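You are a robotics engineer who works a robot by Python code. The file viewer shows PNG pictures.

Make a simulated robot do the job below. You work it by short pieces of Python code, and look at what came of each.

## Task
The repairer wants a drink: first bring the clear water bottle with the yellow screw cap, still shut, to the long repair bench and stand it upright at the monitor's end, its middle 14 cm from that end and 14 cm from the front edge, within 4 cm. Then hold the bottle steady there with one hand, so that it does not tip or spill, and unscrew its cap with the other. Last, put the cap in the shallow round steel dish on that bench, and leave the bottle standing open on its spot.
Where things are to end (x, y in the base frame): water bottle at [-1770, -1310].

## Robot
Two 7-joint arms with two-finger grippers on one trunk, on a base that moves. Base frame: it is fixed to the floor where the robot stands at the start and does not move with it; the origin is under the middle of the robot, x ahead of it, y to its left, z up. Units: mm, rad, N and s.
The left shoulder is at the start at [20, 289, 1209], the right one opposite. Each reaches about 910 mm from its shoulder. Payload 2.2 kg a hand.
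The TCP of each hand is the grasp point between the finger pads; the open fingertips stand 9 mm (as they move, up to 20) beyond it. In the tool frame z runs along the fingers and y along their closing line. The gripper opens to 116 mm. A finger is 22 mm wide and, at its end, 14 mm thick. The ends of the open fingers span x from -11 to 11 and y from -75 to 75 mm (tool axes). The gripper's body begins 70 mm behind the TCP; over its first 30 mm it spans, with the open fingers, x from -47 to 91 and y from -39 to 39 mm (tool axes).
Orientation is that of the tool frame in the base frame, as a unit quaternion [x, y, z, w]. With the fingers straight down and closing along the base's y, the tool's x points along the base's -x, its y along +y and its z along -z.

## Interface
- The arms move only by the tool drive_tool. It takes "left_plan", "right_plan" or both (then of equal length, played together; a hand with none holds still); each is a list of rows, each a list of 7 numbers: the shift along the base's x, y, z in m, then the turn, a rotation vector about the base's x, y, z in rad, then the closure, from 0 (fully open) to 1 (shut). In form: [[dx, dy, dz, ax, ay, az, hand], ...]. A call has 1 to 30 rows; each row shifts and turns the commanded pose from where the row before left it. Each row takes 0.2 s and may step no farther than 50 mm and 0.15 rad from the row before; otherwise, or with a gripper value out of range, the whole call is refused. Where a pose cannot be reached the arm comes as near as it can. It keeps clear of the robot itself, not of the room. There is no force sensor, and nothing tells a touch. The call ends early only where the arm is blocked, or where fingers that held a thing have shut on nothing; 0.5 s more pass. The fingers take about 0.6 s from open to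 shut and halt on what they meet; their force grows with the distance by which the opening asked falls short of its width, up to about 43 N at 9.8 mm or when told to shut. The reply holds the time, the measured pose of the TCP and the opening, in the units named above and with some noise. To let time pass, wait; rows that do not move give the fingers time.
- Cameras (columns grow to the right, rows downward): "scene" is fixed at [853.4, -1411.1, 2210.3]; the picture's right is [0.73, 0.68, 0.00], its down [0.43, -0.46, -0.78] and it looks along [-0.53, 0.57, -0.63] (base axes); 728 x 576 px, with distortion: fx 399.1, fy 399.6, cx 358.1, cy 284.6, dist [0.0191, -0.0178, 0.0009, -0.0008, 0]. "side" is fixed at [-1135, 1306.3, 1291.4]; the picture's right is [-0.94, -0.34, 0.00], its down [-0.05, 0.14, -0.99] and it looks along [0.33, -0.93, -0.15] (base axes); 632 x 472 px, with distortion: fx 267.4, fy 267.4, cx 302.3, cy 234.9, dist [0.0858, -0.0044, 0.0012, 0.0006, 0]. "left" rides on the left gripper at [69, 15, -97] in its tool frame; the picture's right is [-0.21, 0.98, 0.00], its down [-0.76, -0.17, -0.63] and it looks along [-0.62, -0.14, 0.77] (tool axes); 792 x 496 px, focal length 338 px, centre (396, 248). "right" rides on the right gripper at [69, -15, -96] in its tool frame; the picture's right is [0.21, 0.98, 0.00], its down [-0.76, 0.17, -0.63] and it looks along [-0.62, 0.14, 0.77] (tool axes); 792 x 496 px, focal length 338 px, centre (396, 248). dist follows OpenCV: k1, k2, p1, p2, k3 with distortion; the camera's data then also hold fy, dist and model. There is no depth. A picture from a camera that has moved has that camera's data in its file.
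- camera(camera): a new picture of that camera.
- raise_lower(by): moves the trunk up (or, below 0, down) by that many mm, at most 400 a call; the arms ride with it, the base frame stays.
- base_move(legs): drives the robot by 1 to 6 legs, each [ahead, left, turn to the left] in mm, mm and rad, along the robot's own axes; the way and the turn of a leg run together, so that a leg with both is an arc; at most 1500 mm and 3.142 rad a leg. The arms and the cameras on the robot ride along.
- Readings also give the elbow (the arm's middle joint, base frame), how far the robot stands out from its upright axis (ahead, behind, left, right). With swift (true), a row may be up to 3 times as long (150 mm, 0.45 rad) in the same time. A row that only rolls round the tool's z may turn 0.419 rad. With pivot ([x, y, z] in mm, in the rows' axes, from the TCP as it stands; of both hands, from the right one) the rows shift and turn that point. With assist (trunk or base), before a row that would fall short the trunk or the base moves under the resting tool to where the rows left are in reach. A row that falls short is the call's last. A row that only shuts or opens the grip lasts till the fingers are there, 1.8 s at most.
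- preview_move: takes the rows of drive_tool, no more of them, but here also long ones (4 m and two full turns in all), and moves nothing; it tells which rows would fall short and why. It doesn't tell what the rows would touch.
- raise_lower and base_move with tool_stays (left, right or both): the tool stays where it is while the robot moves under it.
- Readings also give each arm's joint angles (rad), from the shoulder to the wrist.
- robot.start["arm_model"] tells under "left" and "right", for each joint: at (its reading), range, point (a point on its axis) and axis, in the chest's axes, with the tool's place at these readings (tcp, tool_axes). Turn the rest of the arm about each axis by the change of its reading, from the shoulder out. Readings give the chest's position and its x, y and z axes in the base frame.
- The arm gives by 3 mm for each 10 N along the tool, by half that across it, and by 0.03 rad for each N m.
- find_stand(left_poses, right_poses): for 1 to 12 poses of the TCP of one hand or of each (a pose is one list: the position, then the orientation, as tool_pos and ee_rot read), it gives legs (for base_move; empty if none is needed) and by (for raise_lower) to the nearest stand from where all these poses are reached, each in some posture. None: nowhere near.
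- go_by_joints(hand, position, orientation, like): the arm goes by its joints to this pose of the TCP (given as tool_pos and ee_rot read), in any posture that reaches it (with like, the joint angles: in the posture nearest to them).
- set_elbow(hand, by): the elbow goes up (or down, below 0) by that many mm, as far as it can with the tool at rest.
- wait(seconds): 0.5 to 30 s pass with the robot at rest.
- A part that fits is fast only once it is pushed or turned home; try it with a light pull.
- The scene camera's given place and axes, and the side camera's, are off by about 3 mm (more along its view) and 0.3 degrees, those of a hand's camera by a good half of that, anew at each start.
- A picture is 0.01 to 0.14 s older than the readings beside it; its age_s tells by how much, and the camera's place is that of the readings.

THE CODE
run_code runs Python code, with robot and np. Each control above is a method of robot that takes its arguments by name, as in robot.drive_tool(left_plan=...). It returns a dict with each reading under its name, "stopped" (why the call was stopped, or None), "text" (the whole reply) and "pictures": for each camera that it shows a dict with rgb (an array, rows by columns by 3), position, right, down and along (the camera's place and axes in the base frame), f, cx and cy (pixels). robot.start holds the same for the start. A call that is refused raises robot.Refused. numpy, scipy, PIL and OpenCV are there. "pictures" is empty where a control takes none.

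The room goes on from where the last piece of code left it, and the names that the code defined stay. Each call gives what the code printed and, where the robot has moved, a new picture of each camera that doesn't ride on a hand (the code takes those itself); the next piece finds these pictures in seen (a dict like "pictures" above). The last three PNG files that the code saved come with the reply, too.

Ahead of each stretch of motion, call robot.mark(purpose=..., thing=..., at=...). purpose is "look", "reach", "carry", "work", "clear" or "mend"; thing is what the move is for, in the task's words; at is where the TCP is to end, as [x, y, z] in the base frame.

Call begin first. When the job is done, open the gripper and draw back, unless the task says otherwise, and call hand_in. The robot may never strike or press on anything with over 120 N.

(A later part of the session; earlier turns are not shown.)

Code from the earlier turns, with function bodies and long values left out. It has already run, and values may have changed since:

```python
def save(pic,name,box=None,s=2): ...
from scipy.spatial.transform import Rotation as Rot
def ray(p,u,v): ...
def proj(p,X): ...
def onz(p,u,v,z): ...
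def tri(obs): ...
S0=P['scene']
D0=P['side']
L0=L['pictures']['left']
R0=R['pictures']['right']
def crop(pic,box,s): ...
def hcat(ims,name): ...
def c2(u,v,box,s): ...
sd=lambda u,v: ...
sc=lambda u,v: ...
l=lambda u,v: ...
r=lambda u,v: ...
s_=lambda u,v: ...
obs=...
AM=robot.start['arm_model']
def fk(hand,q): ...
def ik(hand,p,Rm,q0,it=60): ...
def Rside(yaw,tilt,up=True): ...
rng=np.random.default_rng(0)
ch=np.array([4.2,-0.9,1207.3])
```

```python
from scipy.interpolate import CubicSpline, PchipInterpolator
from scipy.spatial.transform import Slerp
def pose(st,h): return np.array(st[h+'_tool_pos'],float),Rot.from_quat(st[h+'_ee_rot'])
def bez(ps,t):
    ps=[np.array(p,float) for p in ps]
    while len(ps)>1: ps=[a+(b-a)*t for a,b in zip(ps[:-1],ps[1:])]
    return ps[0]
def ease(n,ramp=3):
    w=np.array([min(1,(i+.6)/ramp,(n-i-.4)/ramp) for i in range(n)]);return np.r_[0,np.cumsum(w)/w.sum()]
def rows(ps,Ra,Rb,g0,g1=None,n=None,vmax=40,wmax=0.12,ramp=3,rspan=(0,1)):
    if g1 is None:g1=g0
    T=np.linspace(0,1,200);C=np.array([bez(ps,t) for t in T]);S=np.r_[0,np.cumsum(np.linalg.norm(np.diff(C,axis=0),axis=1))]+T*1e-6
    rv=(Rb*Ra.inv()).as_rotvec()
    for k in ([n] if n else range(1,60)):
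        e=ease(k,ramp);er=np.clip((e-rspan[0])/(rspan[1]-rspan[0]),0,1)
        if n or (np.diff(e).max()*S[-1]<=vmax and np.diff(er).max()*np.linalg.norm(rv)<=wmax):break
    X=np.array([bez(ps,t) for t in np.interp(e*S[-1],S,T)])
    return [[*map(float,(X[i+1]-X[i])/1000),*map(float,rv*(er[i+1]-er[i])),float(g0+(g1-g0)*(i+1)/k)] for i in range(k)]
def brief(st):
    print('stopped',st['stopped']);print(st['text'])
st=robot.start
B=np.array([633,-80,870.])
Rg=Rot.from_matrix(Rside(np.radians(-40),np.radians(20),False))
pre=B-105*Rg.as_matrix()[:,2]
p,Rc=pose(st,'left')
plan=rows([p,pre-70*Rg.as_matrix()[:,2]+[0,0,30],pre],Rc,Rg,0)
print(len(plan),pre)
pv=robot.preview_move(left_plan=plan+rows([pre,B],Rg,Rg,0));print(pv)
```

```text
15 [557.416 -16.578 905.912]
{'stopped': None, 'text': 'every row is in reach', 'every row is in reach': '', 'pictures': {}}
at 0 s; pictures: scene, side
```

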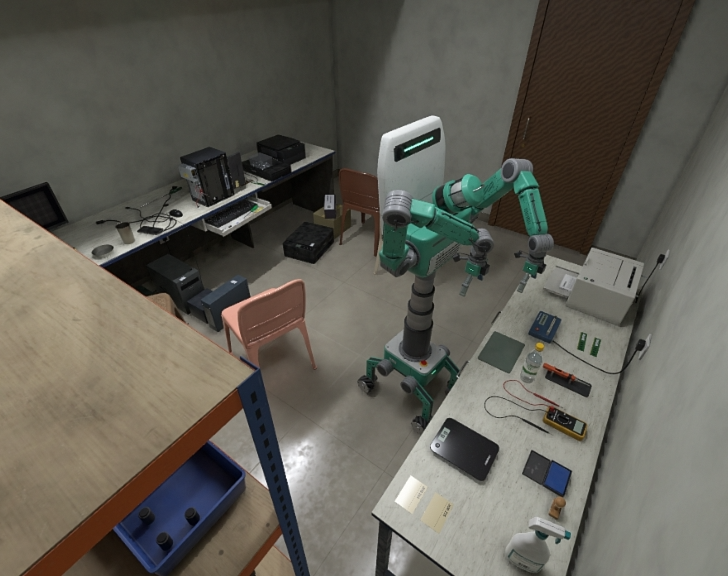

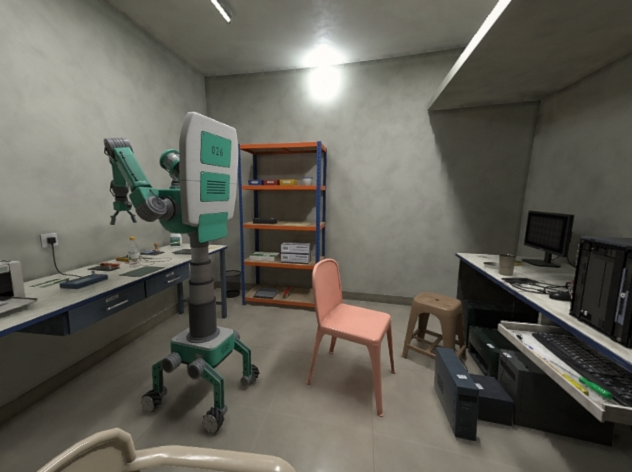

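```python
robot.mark(purpose='reach',thing='water bottle',at=B.tolist())
st=robot.drive_tool(left_plan=plan);brief(st)
def cam(n): return robot.camera(camera=n)['pictures'][n]
L1=cam('left');R1=cam('right')
save(L1,'l.png',s=1.5);save(R1,'r.png',s=1.5)
```

```text
stopped None
time: 4.8
left_tool_pos: [555.7, -16.7, 906.5]
left_ee_rot: [0.28, 0.771, -0.197, 0.537]
left_width: 114.7
left_joint angles: [1.904, -0.152, 0.372, 1.819, -0.33, 1.018, -0.267]
left_elbow: [369.2, 223.2, 1298.4]
right_tool_pos: [345.9, -205.3, 1205.1]
right_ee_rot: [0.0, 1.0, 0.001, -0.001]
right_width: 114.6
right_joint angles: [2.969, 0.386, 0.56, 2.143, -0.471, -1.1, 0.764]
right_elbow: [105.4, -408.4, 1541.0]
left joints allow a turn about the tool's z of: [0.524, -6.109]
trunk travel left (down, up): [-352.0, 138.0]
robot x, y, heading: [1.2, 1.5, 0.0]
stands out: [613.0, 274.0, 352.0, 488.0]
chest position: [4.6, -1.1, 1207.0]
chest axes: [[1.0, 0.0, -0.0036], [0.0, 1.0, 0.0013], [0.0036, -0.0013, 1.0]]
at 5 s; pictures: scene, side, l.png, r.png
```

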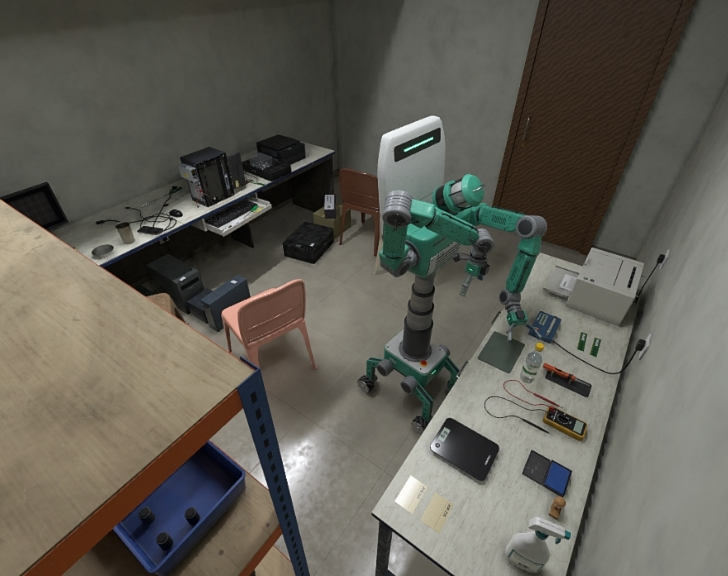

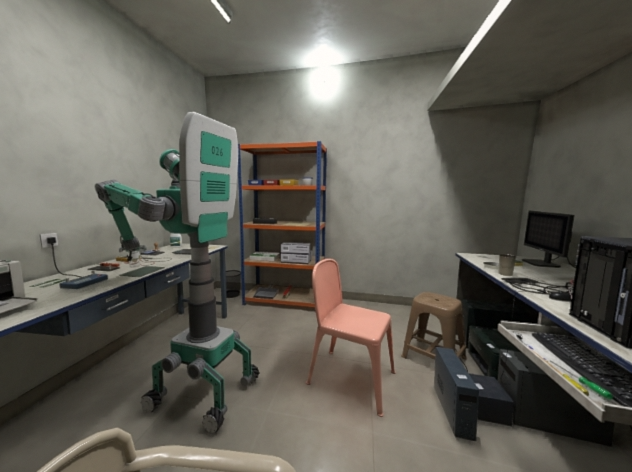

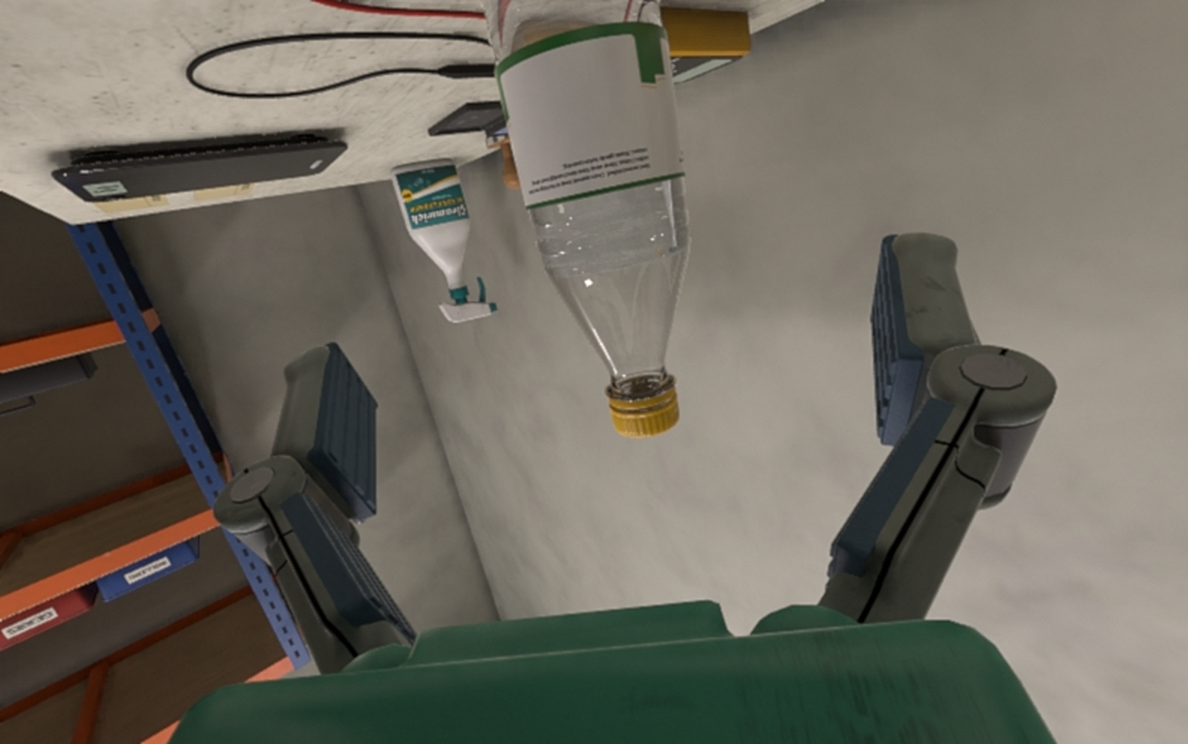

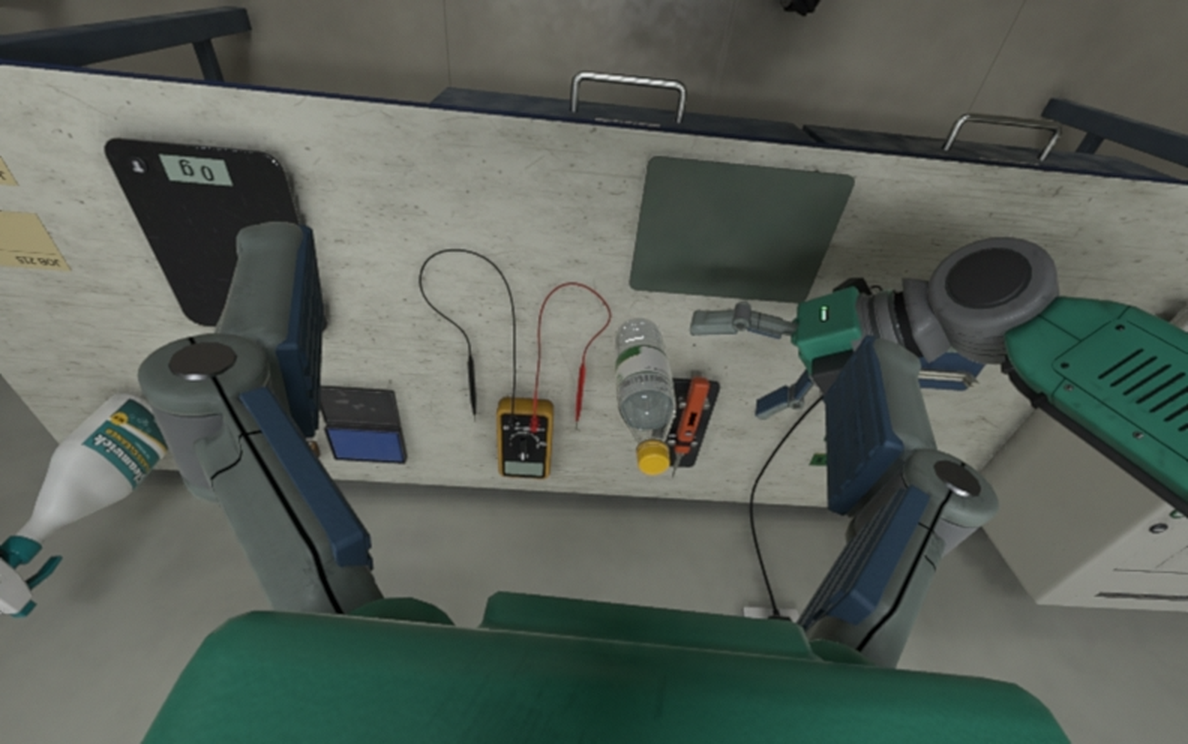

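```python
from PIL import ImageDraw
def circ(c,r,n=60):
    t=np.linspace(0,2*np.pi,n);return np.array(c)+np.stack([r*np.cos(t),r*np.sin(t),0*t],1)
def over(pic,box,s,curves):
    im=crop(pic,box,s);d=ImageDraw.Draw(im)
    for C in curves:
        uv=(proj(pic,C)-box[:2]+.5)*s-.5
        d.line([tuple(x) for x in uv],fill=(255,0,0),width=1)
    return im
print(tri([(L0,266.0,318.6),(R0,435.2,309.1),(L1,646/1.5,420/1.5)]))
print('corner',tri([(S0,743/2,1026/2),(L1,72/1.5,223/1.5)]))
bx,by=635,-80.5
cv=[circ([bx,by,977],15.5),circ([bx,by,963],15.5),circ([bx,by,903],32),circ([bx,by,878],32),circ([bx,by,822],32),circ([bx,by,770],27),circ([bx,by,780],32)]
hcat([over(L1,(300,0,490,310),3,cv),over(L0,(240,180,340,340),5,cv),over(R0,(395,200,465,330),6,cv)],'a.png')
hcat([crop(L1,(390,230,470,305),9),over(S0,(505,330,565,395),10,cv)],'b.png')
# black lead loop, from the first left picture, laid at trial heights
loop=[(322,343),(290,312),(255,294),(225,290),(203,299),(195,315),(203,336),(230,357),(260,368),(283,374)]
im=over(L1,(100,0,400,90),5,[np.array([onz(L0,*c2(u,v,(0,0),1.5),z) for u,v in loop]) for z in (762,767,772,777)]);im.save('c.png')
```

```text
(array([637.7, -81. , 974.7]), [0.6, 0.8, 0.4])
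corner (array([ 498.3, -961.9,  759.1]), [1.8, 1.8])
at 5 s; pictures: a.png, b.png, c.png
```

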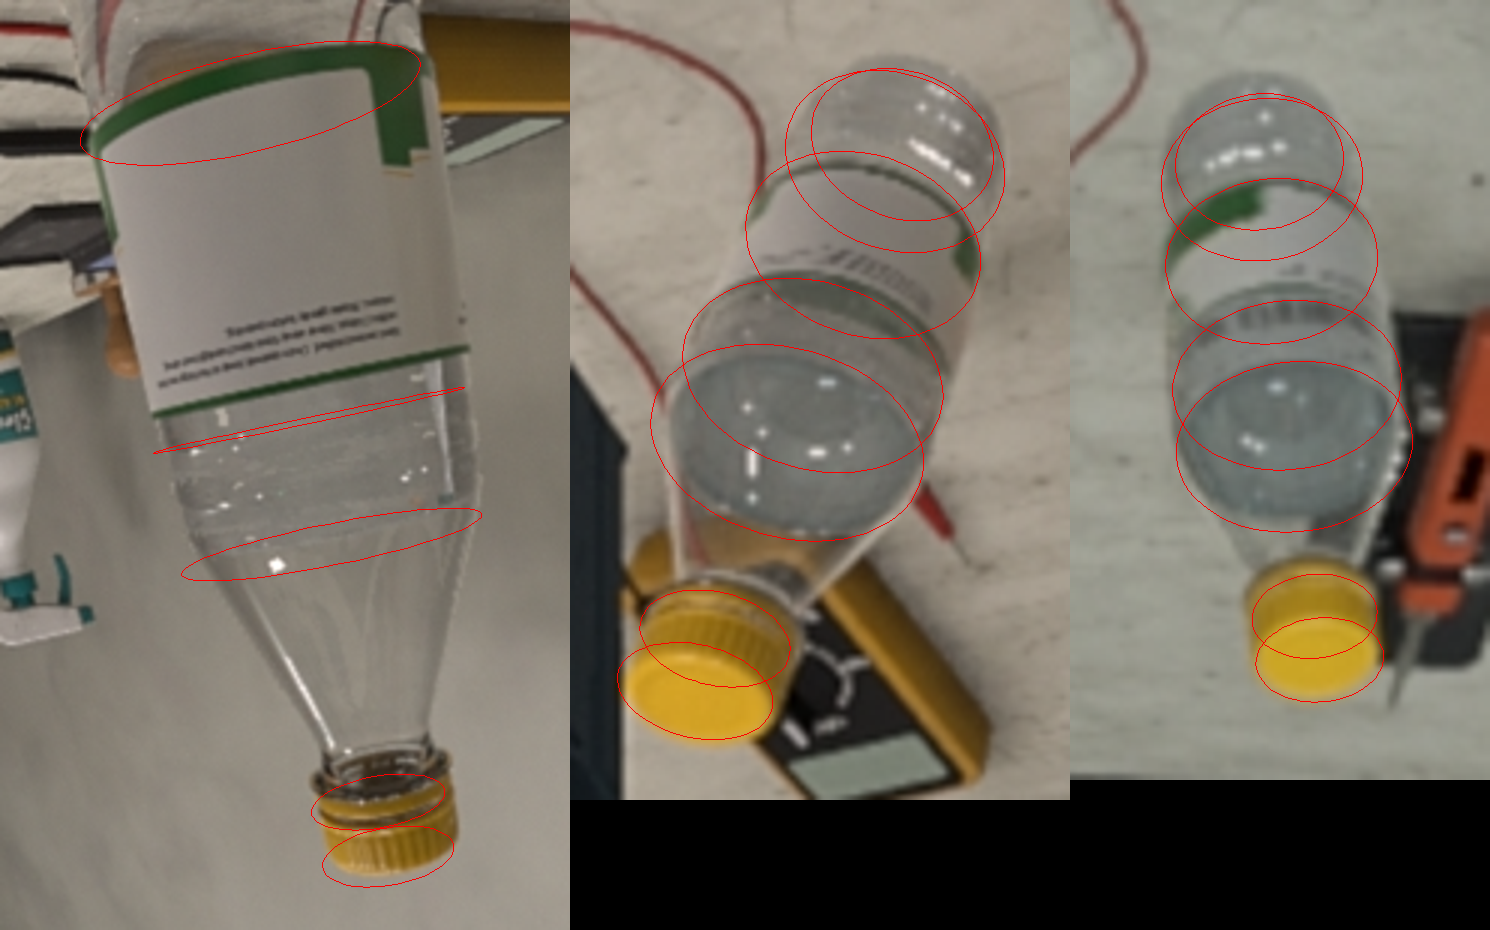

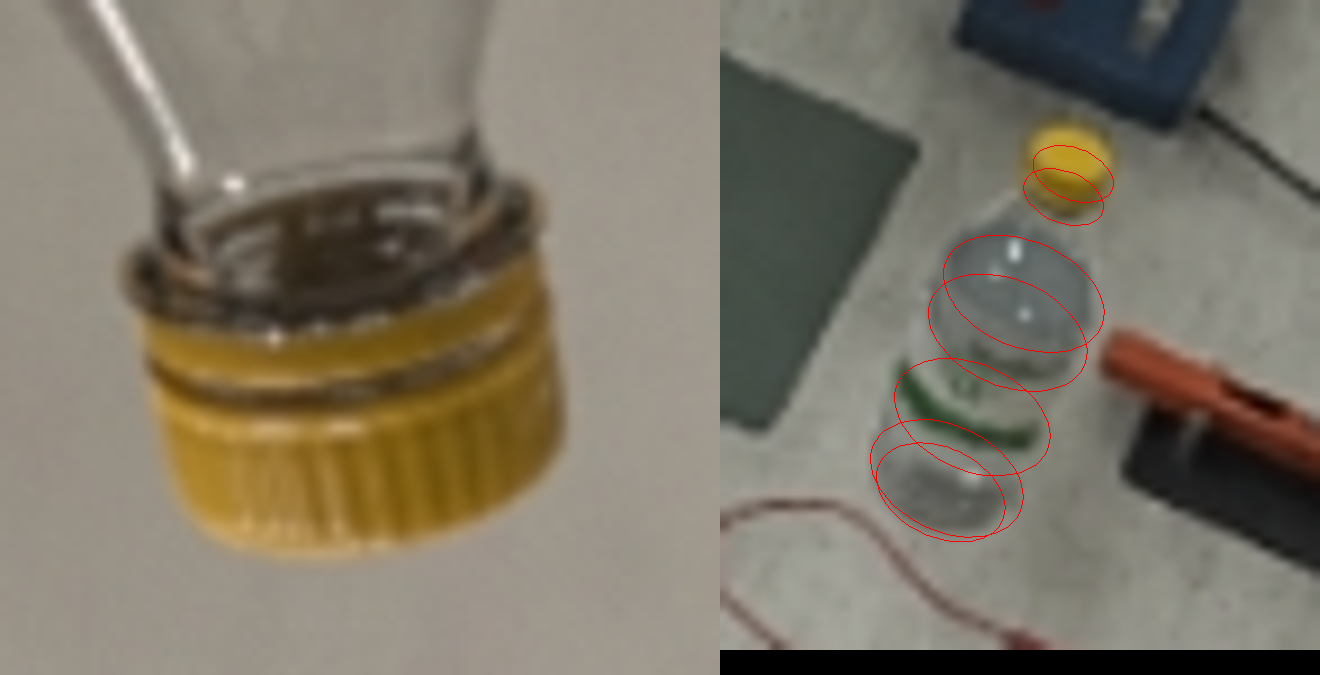

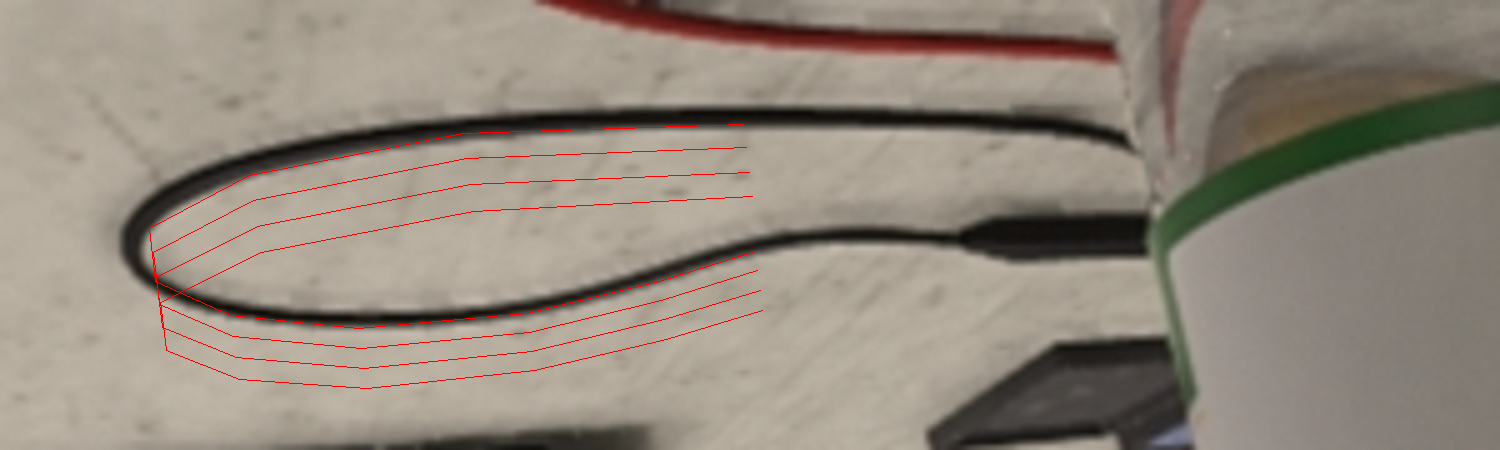

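```python
B=np.array([637.5,-81,856.])+2*Rg.as_matrix()[:,2]
robot.mark(purpose='reach',thing='water bottle',at=B.tolist())
p,Rc=pose(st,'left')
print((Rg*Rc.inv()).as_rotvec())
plan=rows([pre,B+0.5*(pre-p)],Rg,Rg,0,vmax=28)+[[0,0,0,0,0,0,0.4],[0,0,0,0,0,0,0.6]]
st=robot.drive_tool(left_plan=plan);brief(st)
stG=st
L2=cam('left');R2=cam('right')
save(L2,'l.png',s=1.5)
hcat([crop(R1,(380,180,520,340),5),crop(R2,(380,180,520,340),5)],'a.png')
```

```text
[-0.    -0.005  0.001]
stopped None
time: 8.1
left_tool_pos: [638.6, -80.5, 857.4]
left_ee_rot: [0.281, 0.77, -0.198, 0.537]
left_width: 55.6
left_joint angles: [1.662, -0.216, 0.421, 1.309, -0.368, 0.738, -0.264]
left_elbow: [372.4, 198.1, 1210.5]
right_tool_pos: [345.6, -205.5, 1205.1]
right_ee_rot: [0.0, 1.0, 0.001, -0.001]
right_width: 114.6
right_joint angles: [2.969, 0.384, 0.56, 2.142, -0.471, -1.101, 0.764]
right_elbow: [105.4, -408.4, 1541.0]
left joints allow a turn about the tool's z of: [0.698, -6.283]
trunk travel left (down, up): [-352.0, 138.0]
robot x, y, heading: [1.2, 1.5, 0.0]
stands out: [681.0, 274.0, 355.0, 489.0]
chest position: [3.2, -1.9, 1205.8]
chest axes: [[1.0, 0.0, -0.0034], [0.0, 1.0, 0.0018], [0.0034, -0.0018, 1.0]]
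at 8 s; pictures: scene, side, l.png, a.png
```

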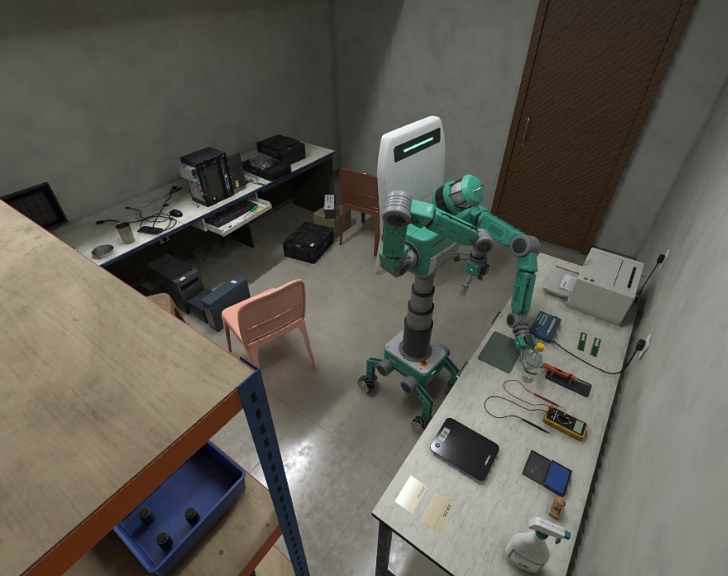

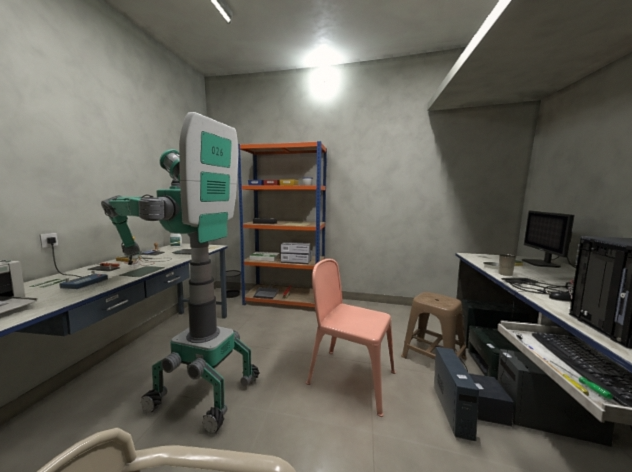

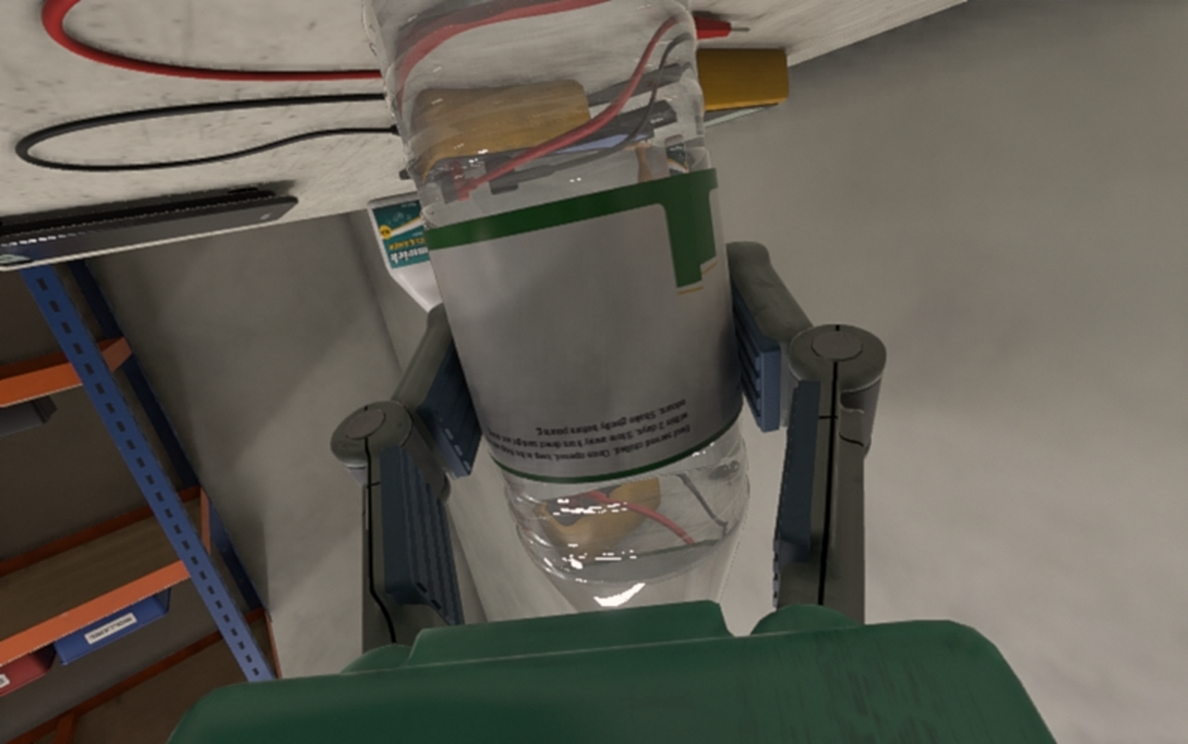

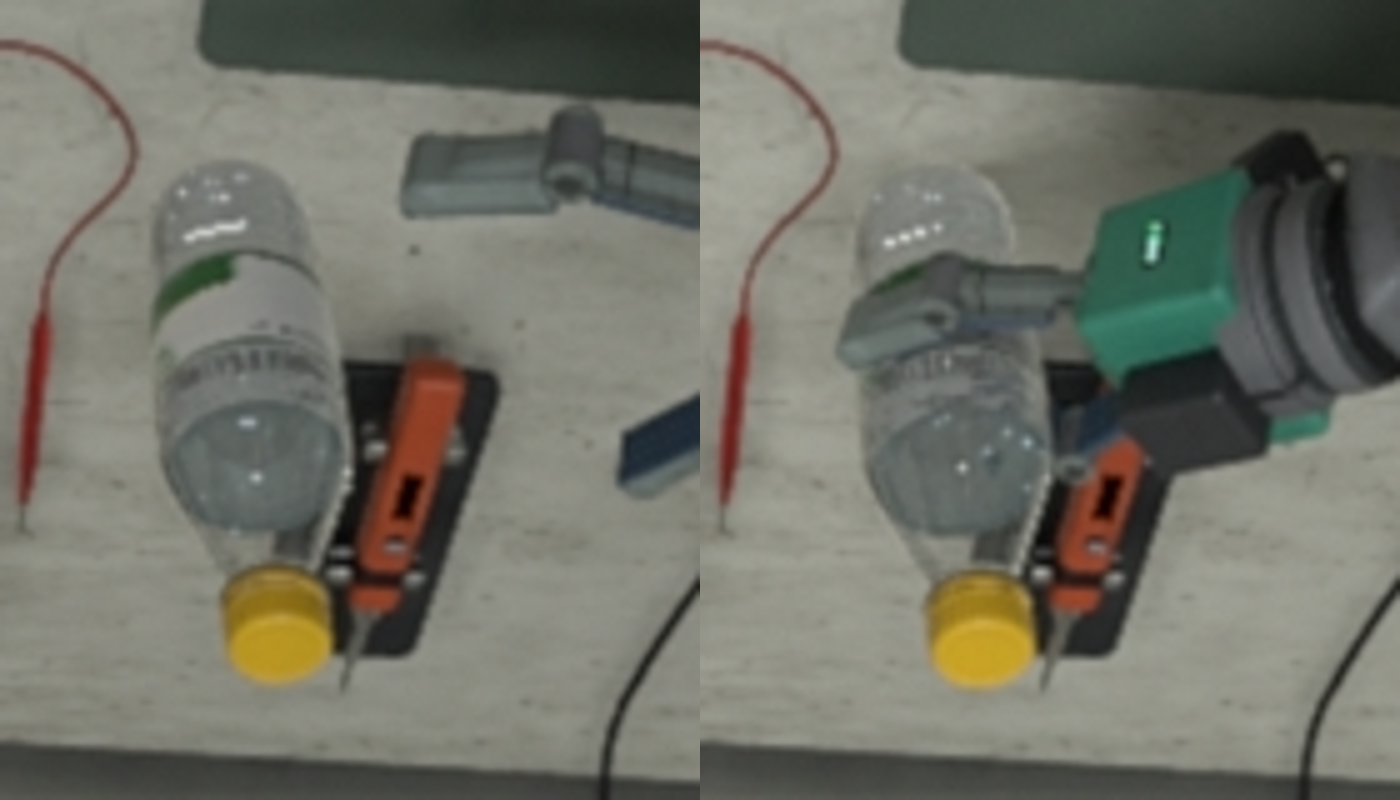

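```python
a2=lambda u,v:c2(u,v,(200,110),4)
X,e=tri([(S0,*c2(517,738,(0,0),2)),(D0,*a2(154,137))]);print('shelf top R',X,e)
print('shelf top L',onz(D0,*a2(484,125),X[2]))
print('shelf front edge',onz(S0,*c2(0,400,(0,0),2),X[2]-5),onz(S0,*c2(480,714,(0,0),2),X[2]-5))
e1=onz(R0,*c2(5,63,(0,0),1.5),760);e2=onz(R0,*c2(1180,183,(0,0),1.5),760);print(e1,e2,np.arctan2(e1[0]-e2[0],e2[1]-e1[1]))
e1=onz(S0,*sc(400,421),760);e2=onz(S0,*c2(668,302,(0,0),2),760);print(e1,e2,np.arctan2(e1[0]-e2[0],e2[1]-e1[1]))
ims=[cam('side') for _ in range(8)]
Dm=dict(ims[0]);Dm['rgb']=np.clip(np.mean([i['rgb'] for i in ims],0)*1.5,0,255)
save(Dm,'a.png',(290,270,480,430),7)
ims=[cam('scene') for _ in range(8)]
Sm=dict(ims[0]);Sm['rgb']=np.clip(np.mean([i['rgb'] for i in ims],0)*1.2,0,255)
save(Sm,'b.png',(20,170,220,330),7)
bx,by=637.6,-81
cv=[circ([bx,by,974.7],16),circ([bx,by,963],16),circ([bx,by,955],17),circ([bx,by,870],31),circ([bx,by,820],31)]
hcat([over(L1,(300,0,490,310),3,cv),over(L2,(230,0,530,400),2.3,cv)],'c.png')
```

```text
shelf top R [  515.4 -1255.2  1796.4] [10.2, 10.2]
shelf top L [ -369.158 -1353.45   1796.4  ]
shelf front edge [ -301.223 -1359.543  1791.4  ] [  487.719 -1255.709  1791.4  ]
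[ 464.67  -732.752  760.   ] [321.199 426.221 760.   ] 0.12316515987675573
[-1664.236 -1035.44    760.   ] [-1985.713  1278.587   760.   ] 0.13804193909393586
at 8 s; pictures: a.png, b.png, c.png
```

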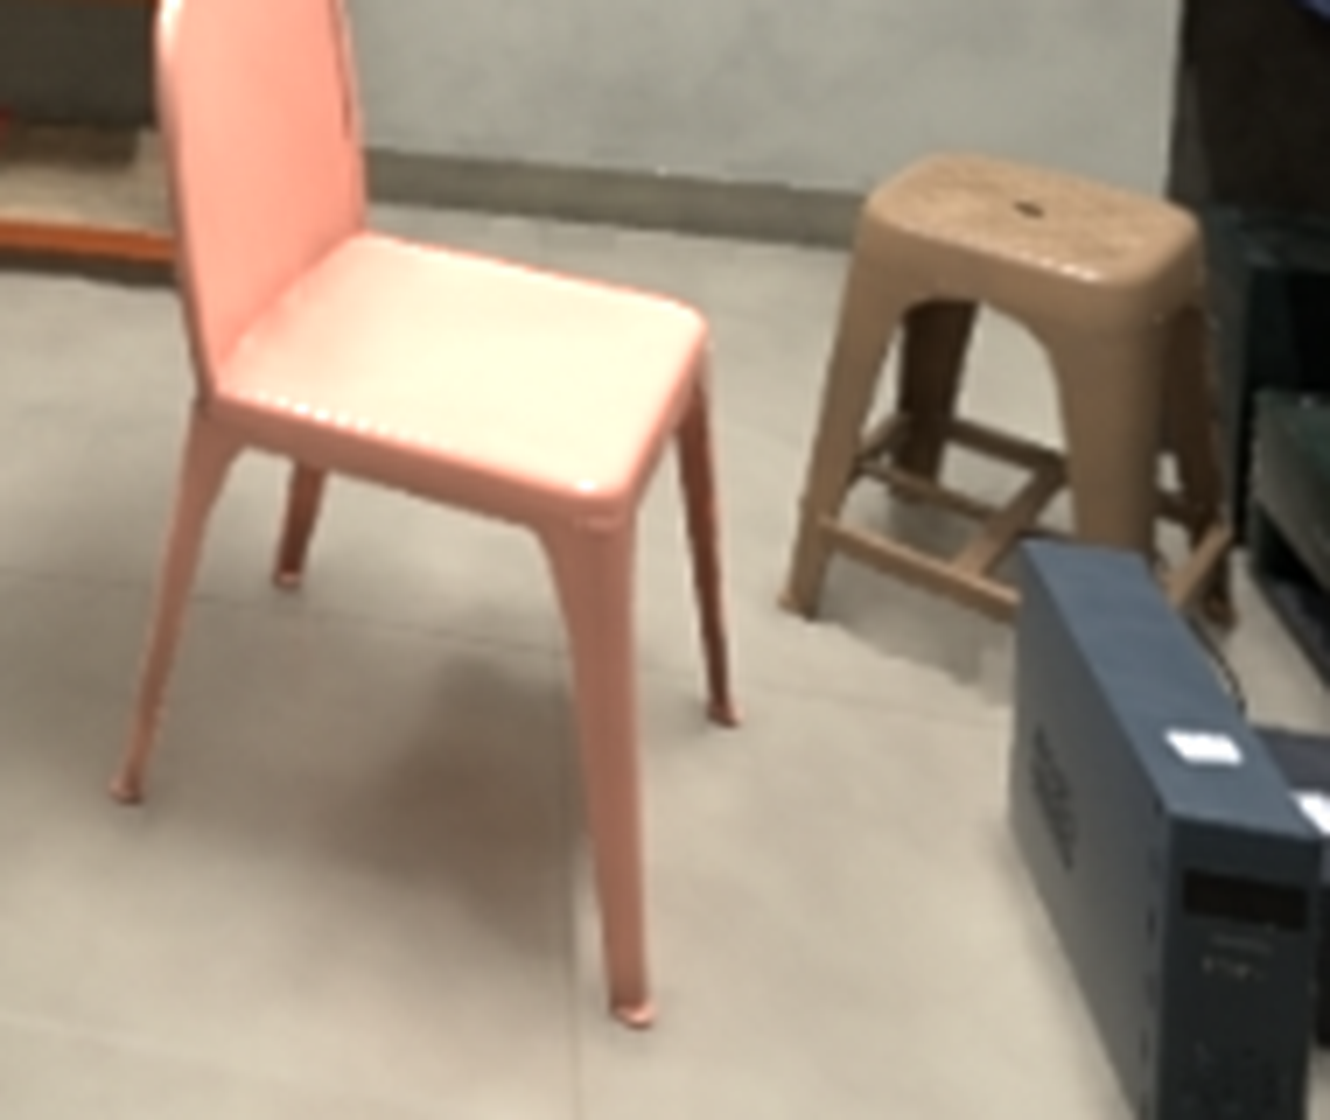

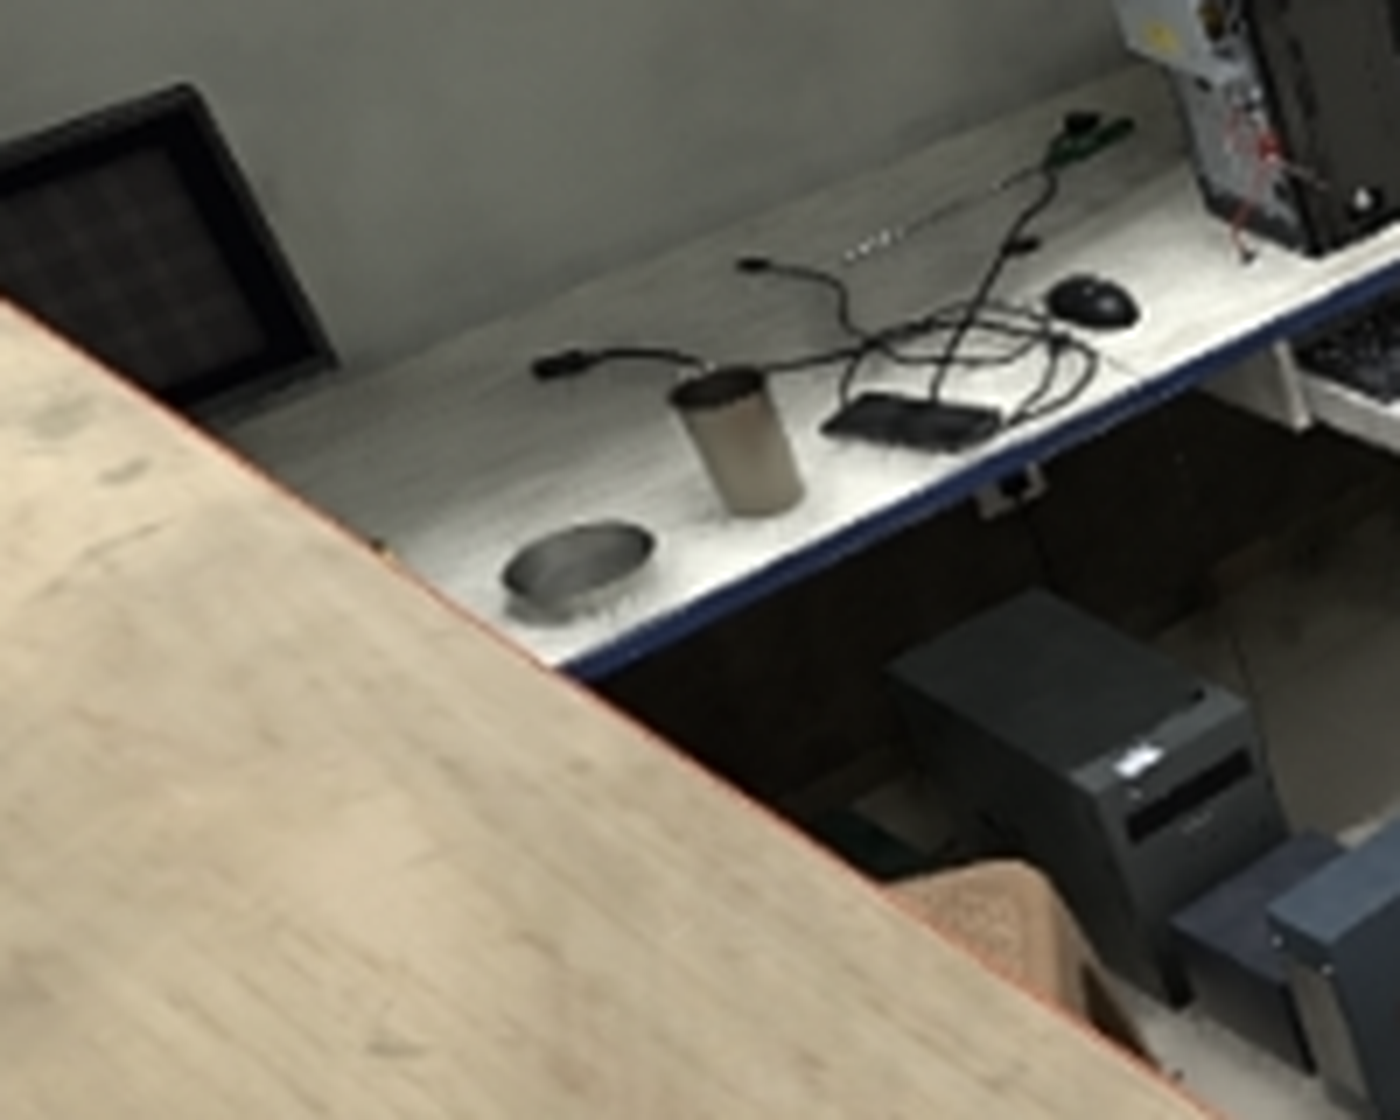

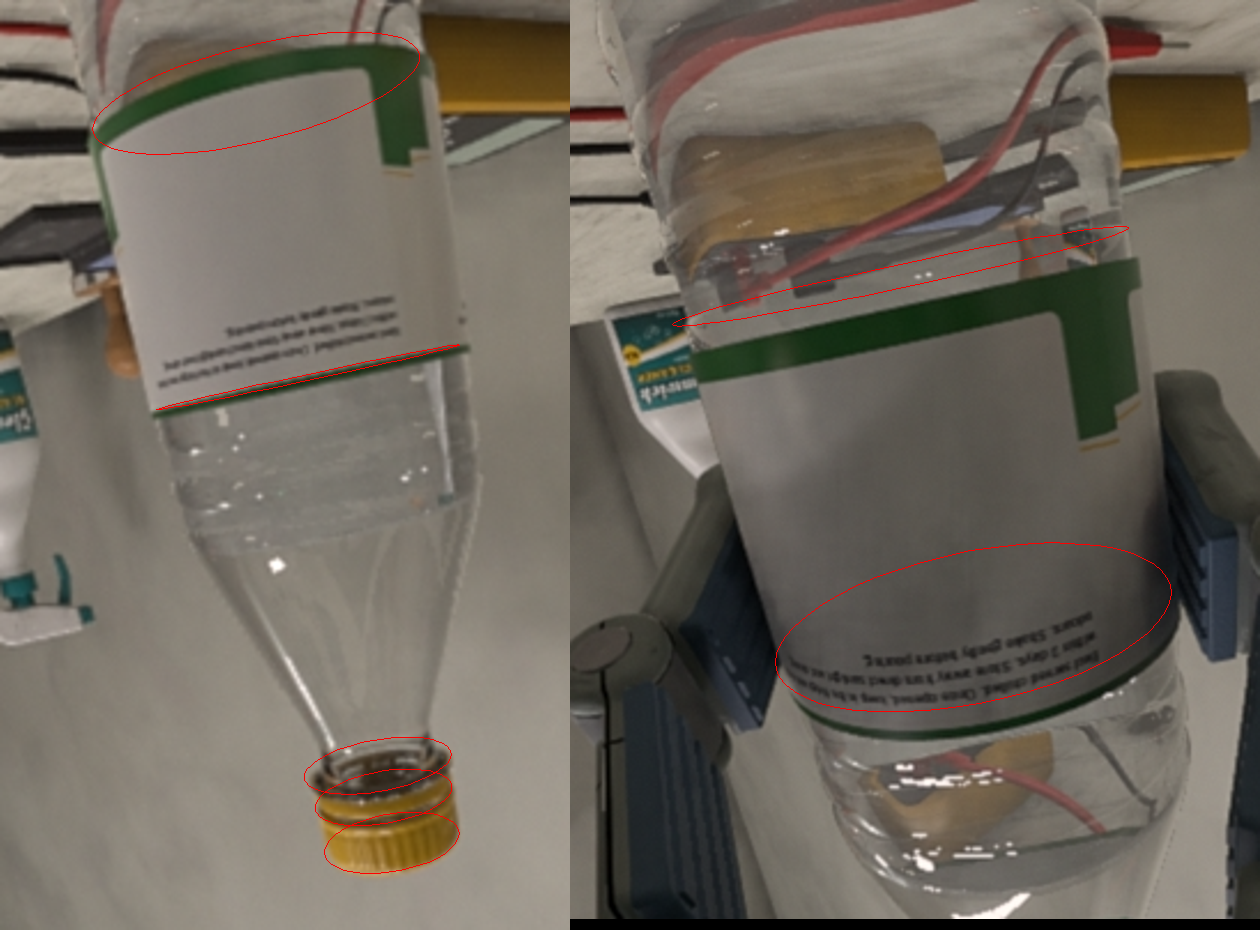

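```python
def intool(pic,st_,h,u,v,x):
    p,Rc=pose(st_,h);o,r=ray(pic,u,v);o=Rc.inv().apply(o-p);r=Rc.inv().apply(r);return o+r*(x-o[0])/r[0]
for pic,uv in [(L2,(251,487)),(L2,(993,370)),(L2,(364,423)),(L2,(836,345)),(L2,(333,343)),(L2,(884,236)),(L2,(312,458)),(L2,(898,362)),(L2,(757,352)),(L2,(437,398))]:
    print(uv,intool(pic,stG,'left',*c2(*uv,(0,0),1.5),11).round(1))
for i in range(6):
    c=cam('left');print(c['position'],c['along'])
s7=lambda u,v:c2(u,v,(290,270),7)
for n,(u,v) in dict(ch1=(125,795),ch2=(633,1016),ch3=(724,717),ch4=(288,580),st1=(795,608),st2=(912,497),st3=(1222,622),w1=(375,202),w2=(845,250),).items():
    print(n,onz(D0,*s7(u,v),0).round())
for z in (430,450,470):print('stool top',onz(D0,*s7(1029,208),z).round())
print('chair back top',tri([(S0,*sc(975,583)),(D0,*sd(165,275))]),tri([(S0,*sc(1205,482)),(D0,*sd(100,305))]))
b8=lambda u,v:c2(u,v,(430,200),8)
print('monitor top right',tri([(S0,*c2(188,85,(20,170),7)),(D0,*b8(1120,120))]),'bottom',tri([(S0,*c2(337,367,(20,170),7)),(D0,*b8(1068,450))]))
print('dish',tri([(S0,*c2(578,562,(20,170),7)),(D0,*b8(497,510))]))
```

```text
(251, 487) [ 11.  -61.8 -38.9]
(993, 370) [ 11.   61.5 -37.9]
(364, 423) [ 11.  -44.5 -26.4]
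(836, 345) [ 11.   43.3 -26.4]
(333, 343) [ 11.  -65.5   6.1]
(884, 236) [11.  65.1  7.1]
(312, 458) [ 11.  -52.1 -33.9]
(898, 362) [ 11.   50.4 -33. ]
(757, 352) [ 11.   30.6 -24.7]
(437, 398) [ 11.  -30.3 -22.5]
[560.4   3.9 825.2] [ 0.631 -0.71   0.314]
[560.4   3.9 825.2] [ 0.631 -0.71   0.314]
[560.4   3.9 825.2] [ 0.631 -0.71   0.314]
[560.4   3.9 825.2] [ 0.631 -0.71   0.314]
[560.4   3.9 825.2] [ 0.631 -0.71   0.314]
[560.4   3.9 825.2] [ 0.631 -0.71   0.314]
ch1 [-592. -306.    0.]
ch2 [-1071.  -215.     0.]
ch3 [-1136.  -636.     0.]
ch4 [-659. -703.    0.]
st1 [-1207.  -862.     0.]
st2 [-1346. -1164.    -0.]
st3 [-1645. -1020.     0.]
w1 [ -535. -1857.     0.]
w2 [-1297. -1939.     0.]
stool top [-1444. -1067.   430.]
stool top [-1437. -1012.   450.]
stool top [-1429.  -957.   470.]
chair back top (array([-662.2, -670.9,  796. ]), [4.3, 4.3]) (array([-617.7, -332.3,  808.9]), [15.8, 15.8])
monitor top right (array([-2135.8, -1022.3,  1144.5]), [6.9, 6.9]) bottom (array([-2133.3, -1019.9,   866.6]), [1.7, 1.7])
dish (array([-1755.9,  -971.3,   791.1]), [5.5, 5.5])
at 8 s; pictures: none, as the robot has not moved
```

```python
Cp=np.array([435,-5,985.]);Rcar=Rot.from_matrix(Rside(np.radians(-50),np.radians(20),False))
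plan=rows([B,B+[0,0,110],B+[-60,25,130],Cp],Rg,Rcar,0.6,vmax=36,rspan=(0.2,1))
print(len(plan),robot.preview_move(left_plan=plan)['text'])
robot.mark(purpose='carry',thing='water bottle',at=[-1770,-1310,850])
st=robot.drive_tool(left_plan=plan);brief(st)
L3=cam('left');R3=cam('right');st3=st
hcat([crop(L2,(230,0,560,420),2),crop(L3,(230,0,560,420),2)],'a.png');save(R3,'r.png',s=1.5)
```

```text
11 every row is in reach
stopped stopped in row 8 (left hand): the held thing left the tool; the commanded pose is now the measured one
time: 9.9
left_tool_pos: [518.3, -35.2, 984.8]
left_ee_rot: [0.322, 0.754, -0.222, 0.527]
left_width: 45.0
left_joint angles: [2.1, -0.093, 0.476, 2.005, -0.346, 0.956, -0.323]
left_elbow: [346.1, 243.1, 1365.9]
right_tool_pos: [345.2, -204.8, 1205.4]
right_ee_rot: [0.0, 1.0, 0.001, -0.001]
right_width: 114.6
right_joint angles: [2.969, 0.384, 0.56, 2.142, -0.471, -1.101, 0.764]
right_elbow: [105.4, -408.4, 1541.0]
left joints allow a turn about the tool's z of: [0.524, -6.109]
trunk travel left (down, up): [-351.0, 139.0]
robot x, y, heading: [1.2, 1.5, 0.0]
stands out: [559.0, 274.0, 350.0, 488.0]
chest position: [3.7, -0.0, 1207.0]
chest axes: [[1.0, -0.0001, -0.0029], [0.0001, 1.0, 0.0009], [0.0029, -0.0009, 1.0]]
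stopped in row 8 (left hand): the held thing left the tool; the commanded pose is now the measured one
at 10 s; pictures: scene, side, a.png, r.png
```

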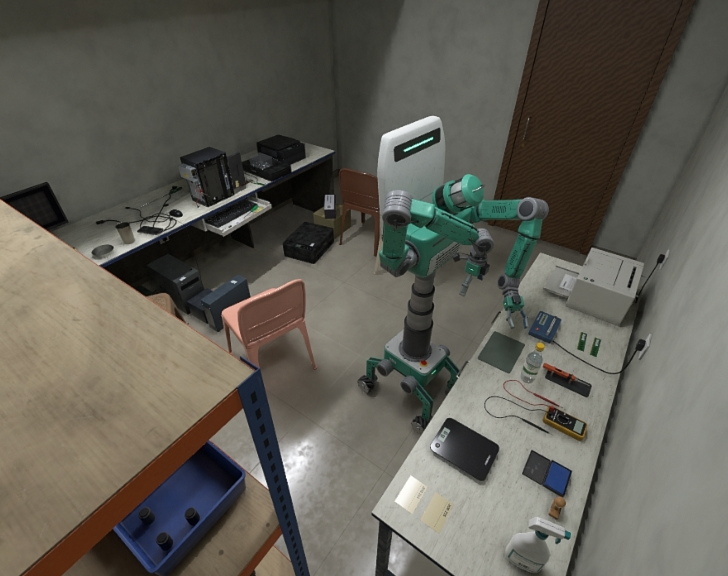

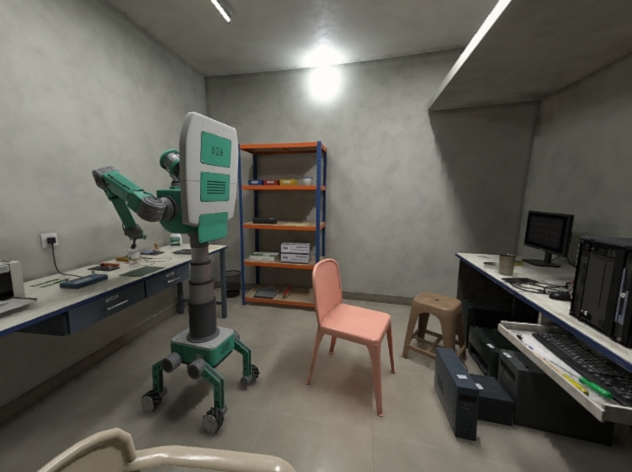

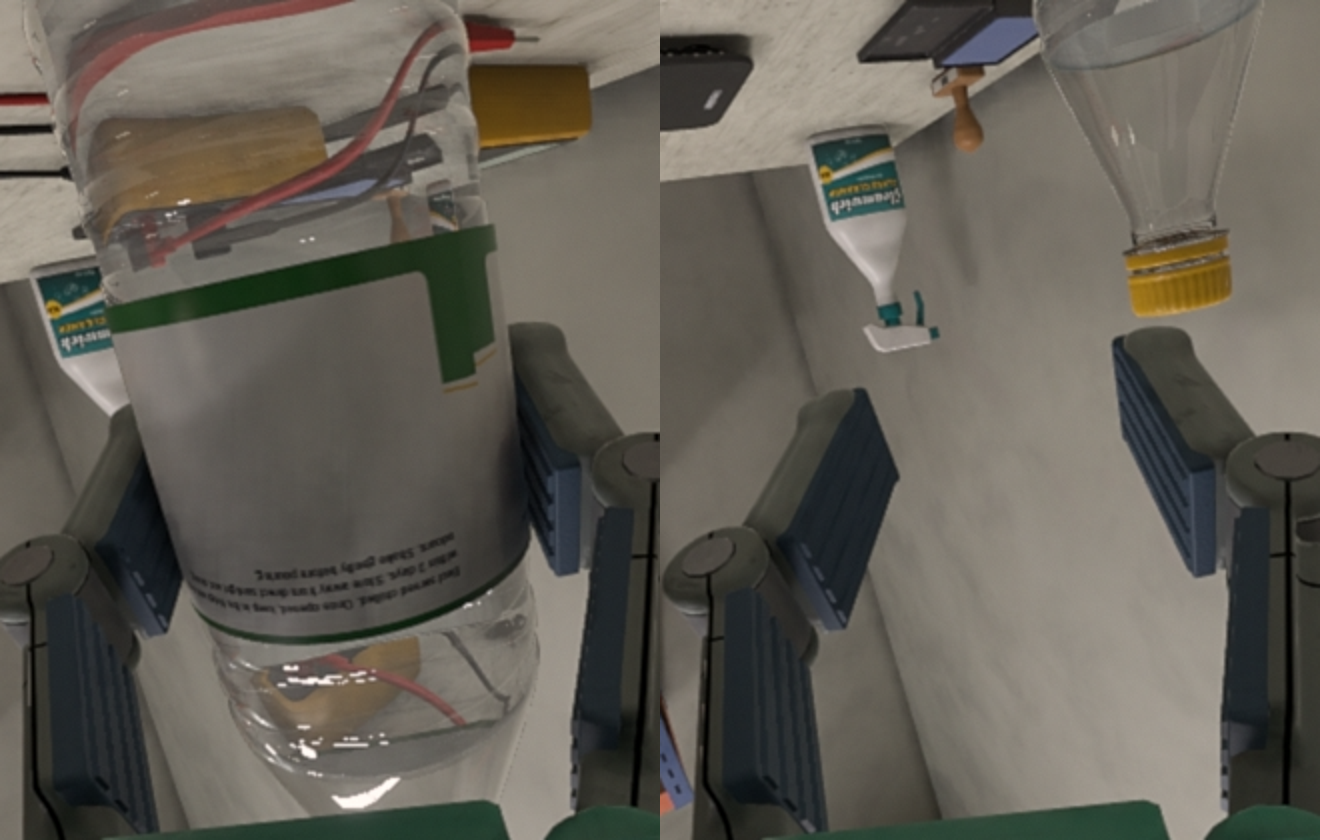

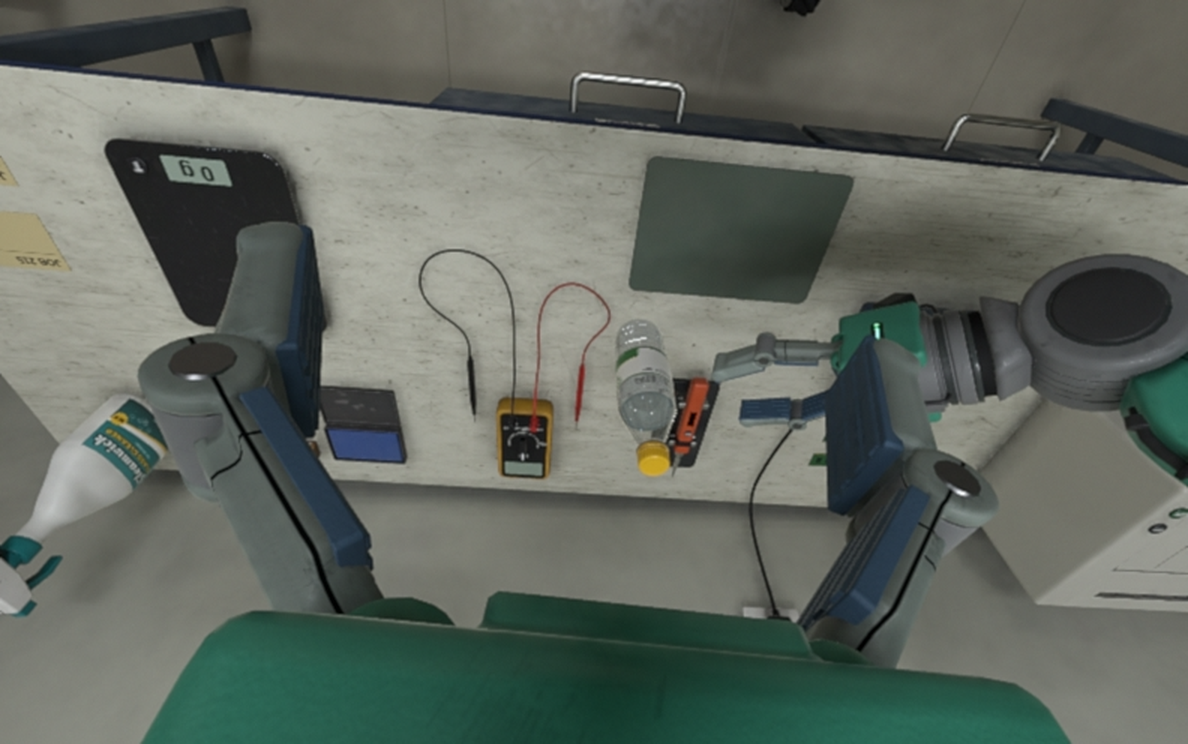

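```python
R4=cam('right');L4=cam('left')
bx,by=637.6,-81
cv=[circ([bx,by,974.7],16),circ([bx,by,963],16),circ([bx,by,955],17),circ([bx,by,871],31.7),circ([bx,by,822.5],31.7)]
hcat([over(R1,(395,200,465,330),6,cv),over(R2,(395,200,465,330),6,cv),over(R4,(395,200,465,330),6,cv)],'a.png')
hcat([over(L4,(400,0,550,180),5,cv),crop(L4,(450,100,530,170),10)],'b.png')
save(L4,'c.png',(200,130,620,430),3.3)
for uv in [(457.5,170),(497.5,231),(333,195),(298.5,281)]: print(uv,intool(L3,st3,'left',*uv,11).round(1))
for uv in [(461,218),(492,288),(349,238),(323,313)]: print(uv,intool(L3,st3,'left',*uv,-11).round(1))
```

```text
(457.5, 170) [11.  24.9 17.2]
(497.5, 231) [ 11.   30.1 -21.8]
(333, 195) [ 11.  -22.7  16.9]
(298.5, 281) [ 11.  -26.  -28.8]
(461, 218) [-11.   24.2  18.1]
(492, 288) [-11.   27.8 -22. ]
(349, 238) [-11.  -23.3  18.1]
(323, 313) [-11.  -28.1 -21.9]
at 10 s; pictures: a.png, b.png, c.png
```

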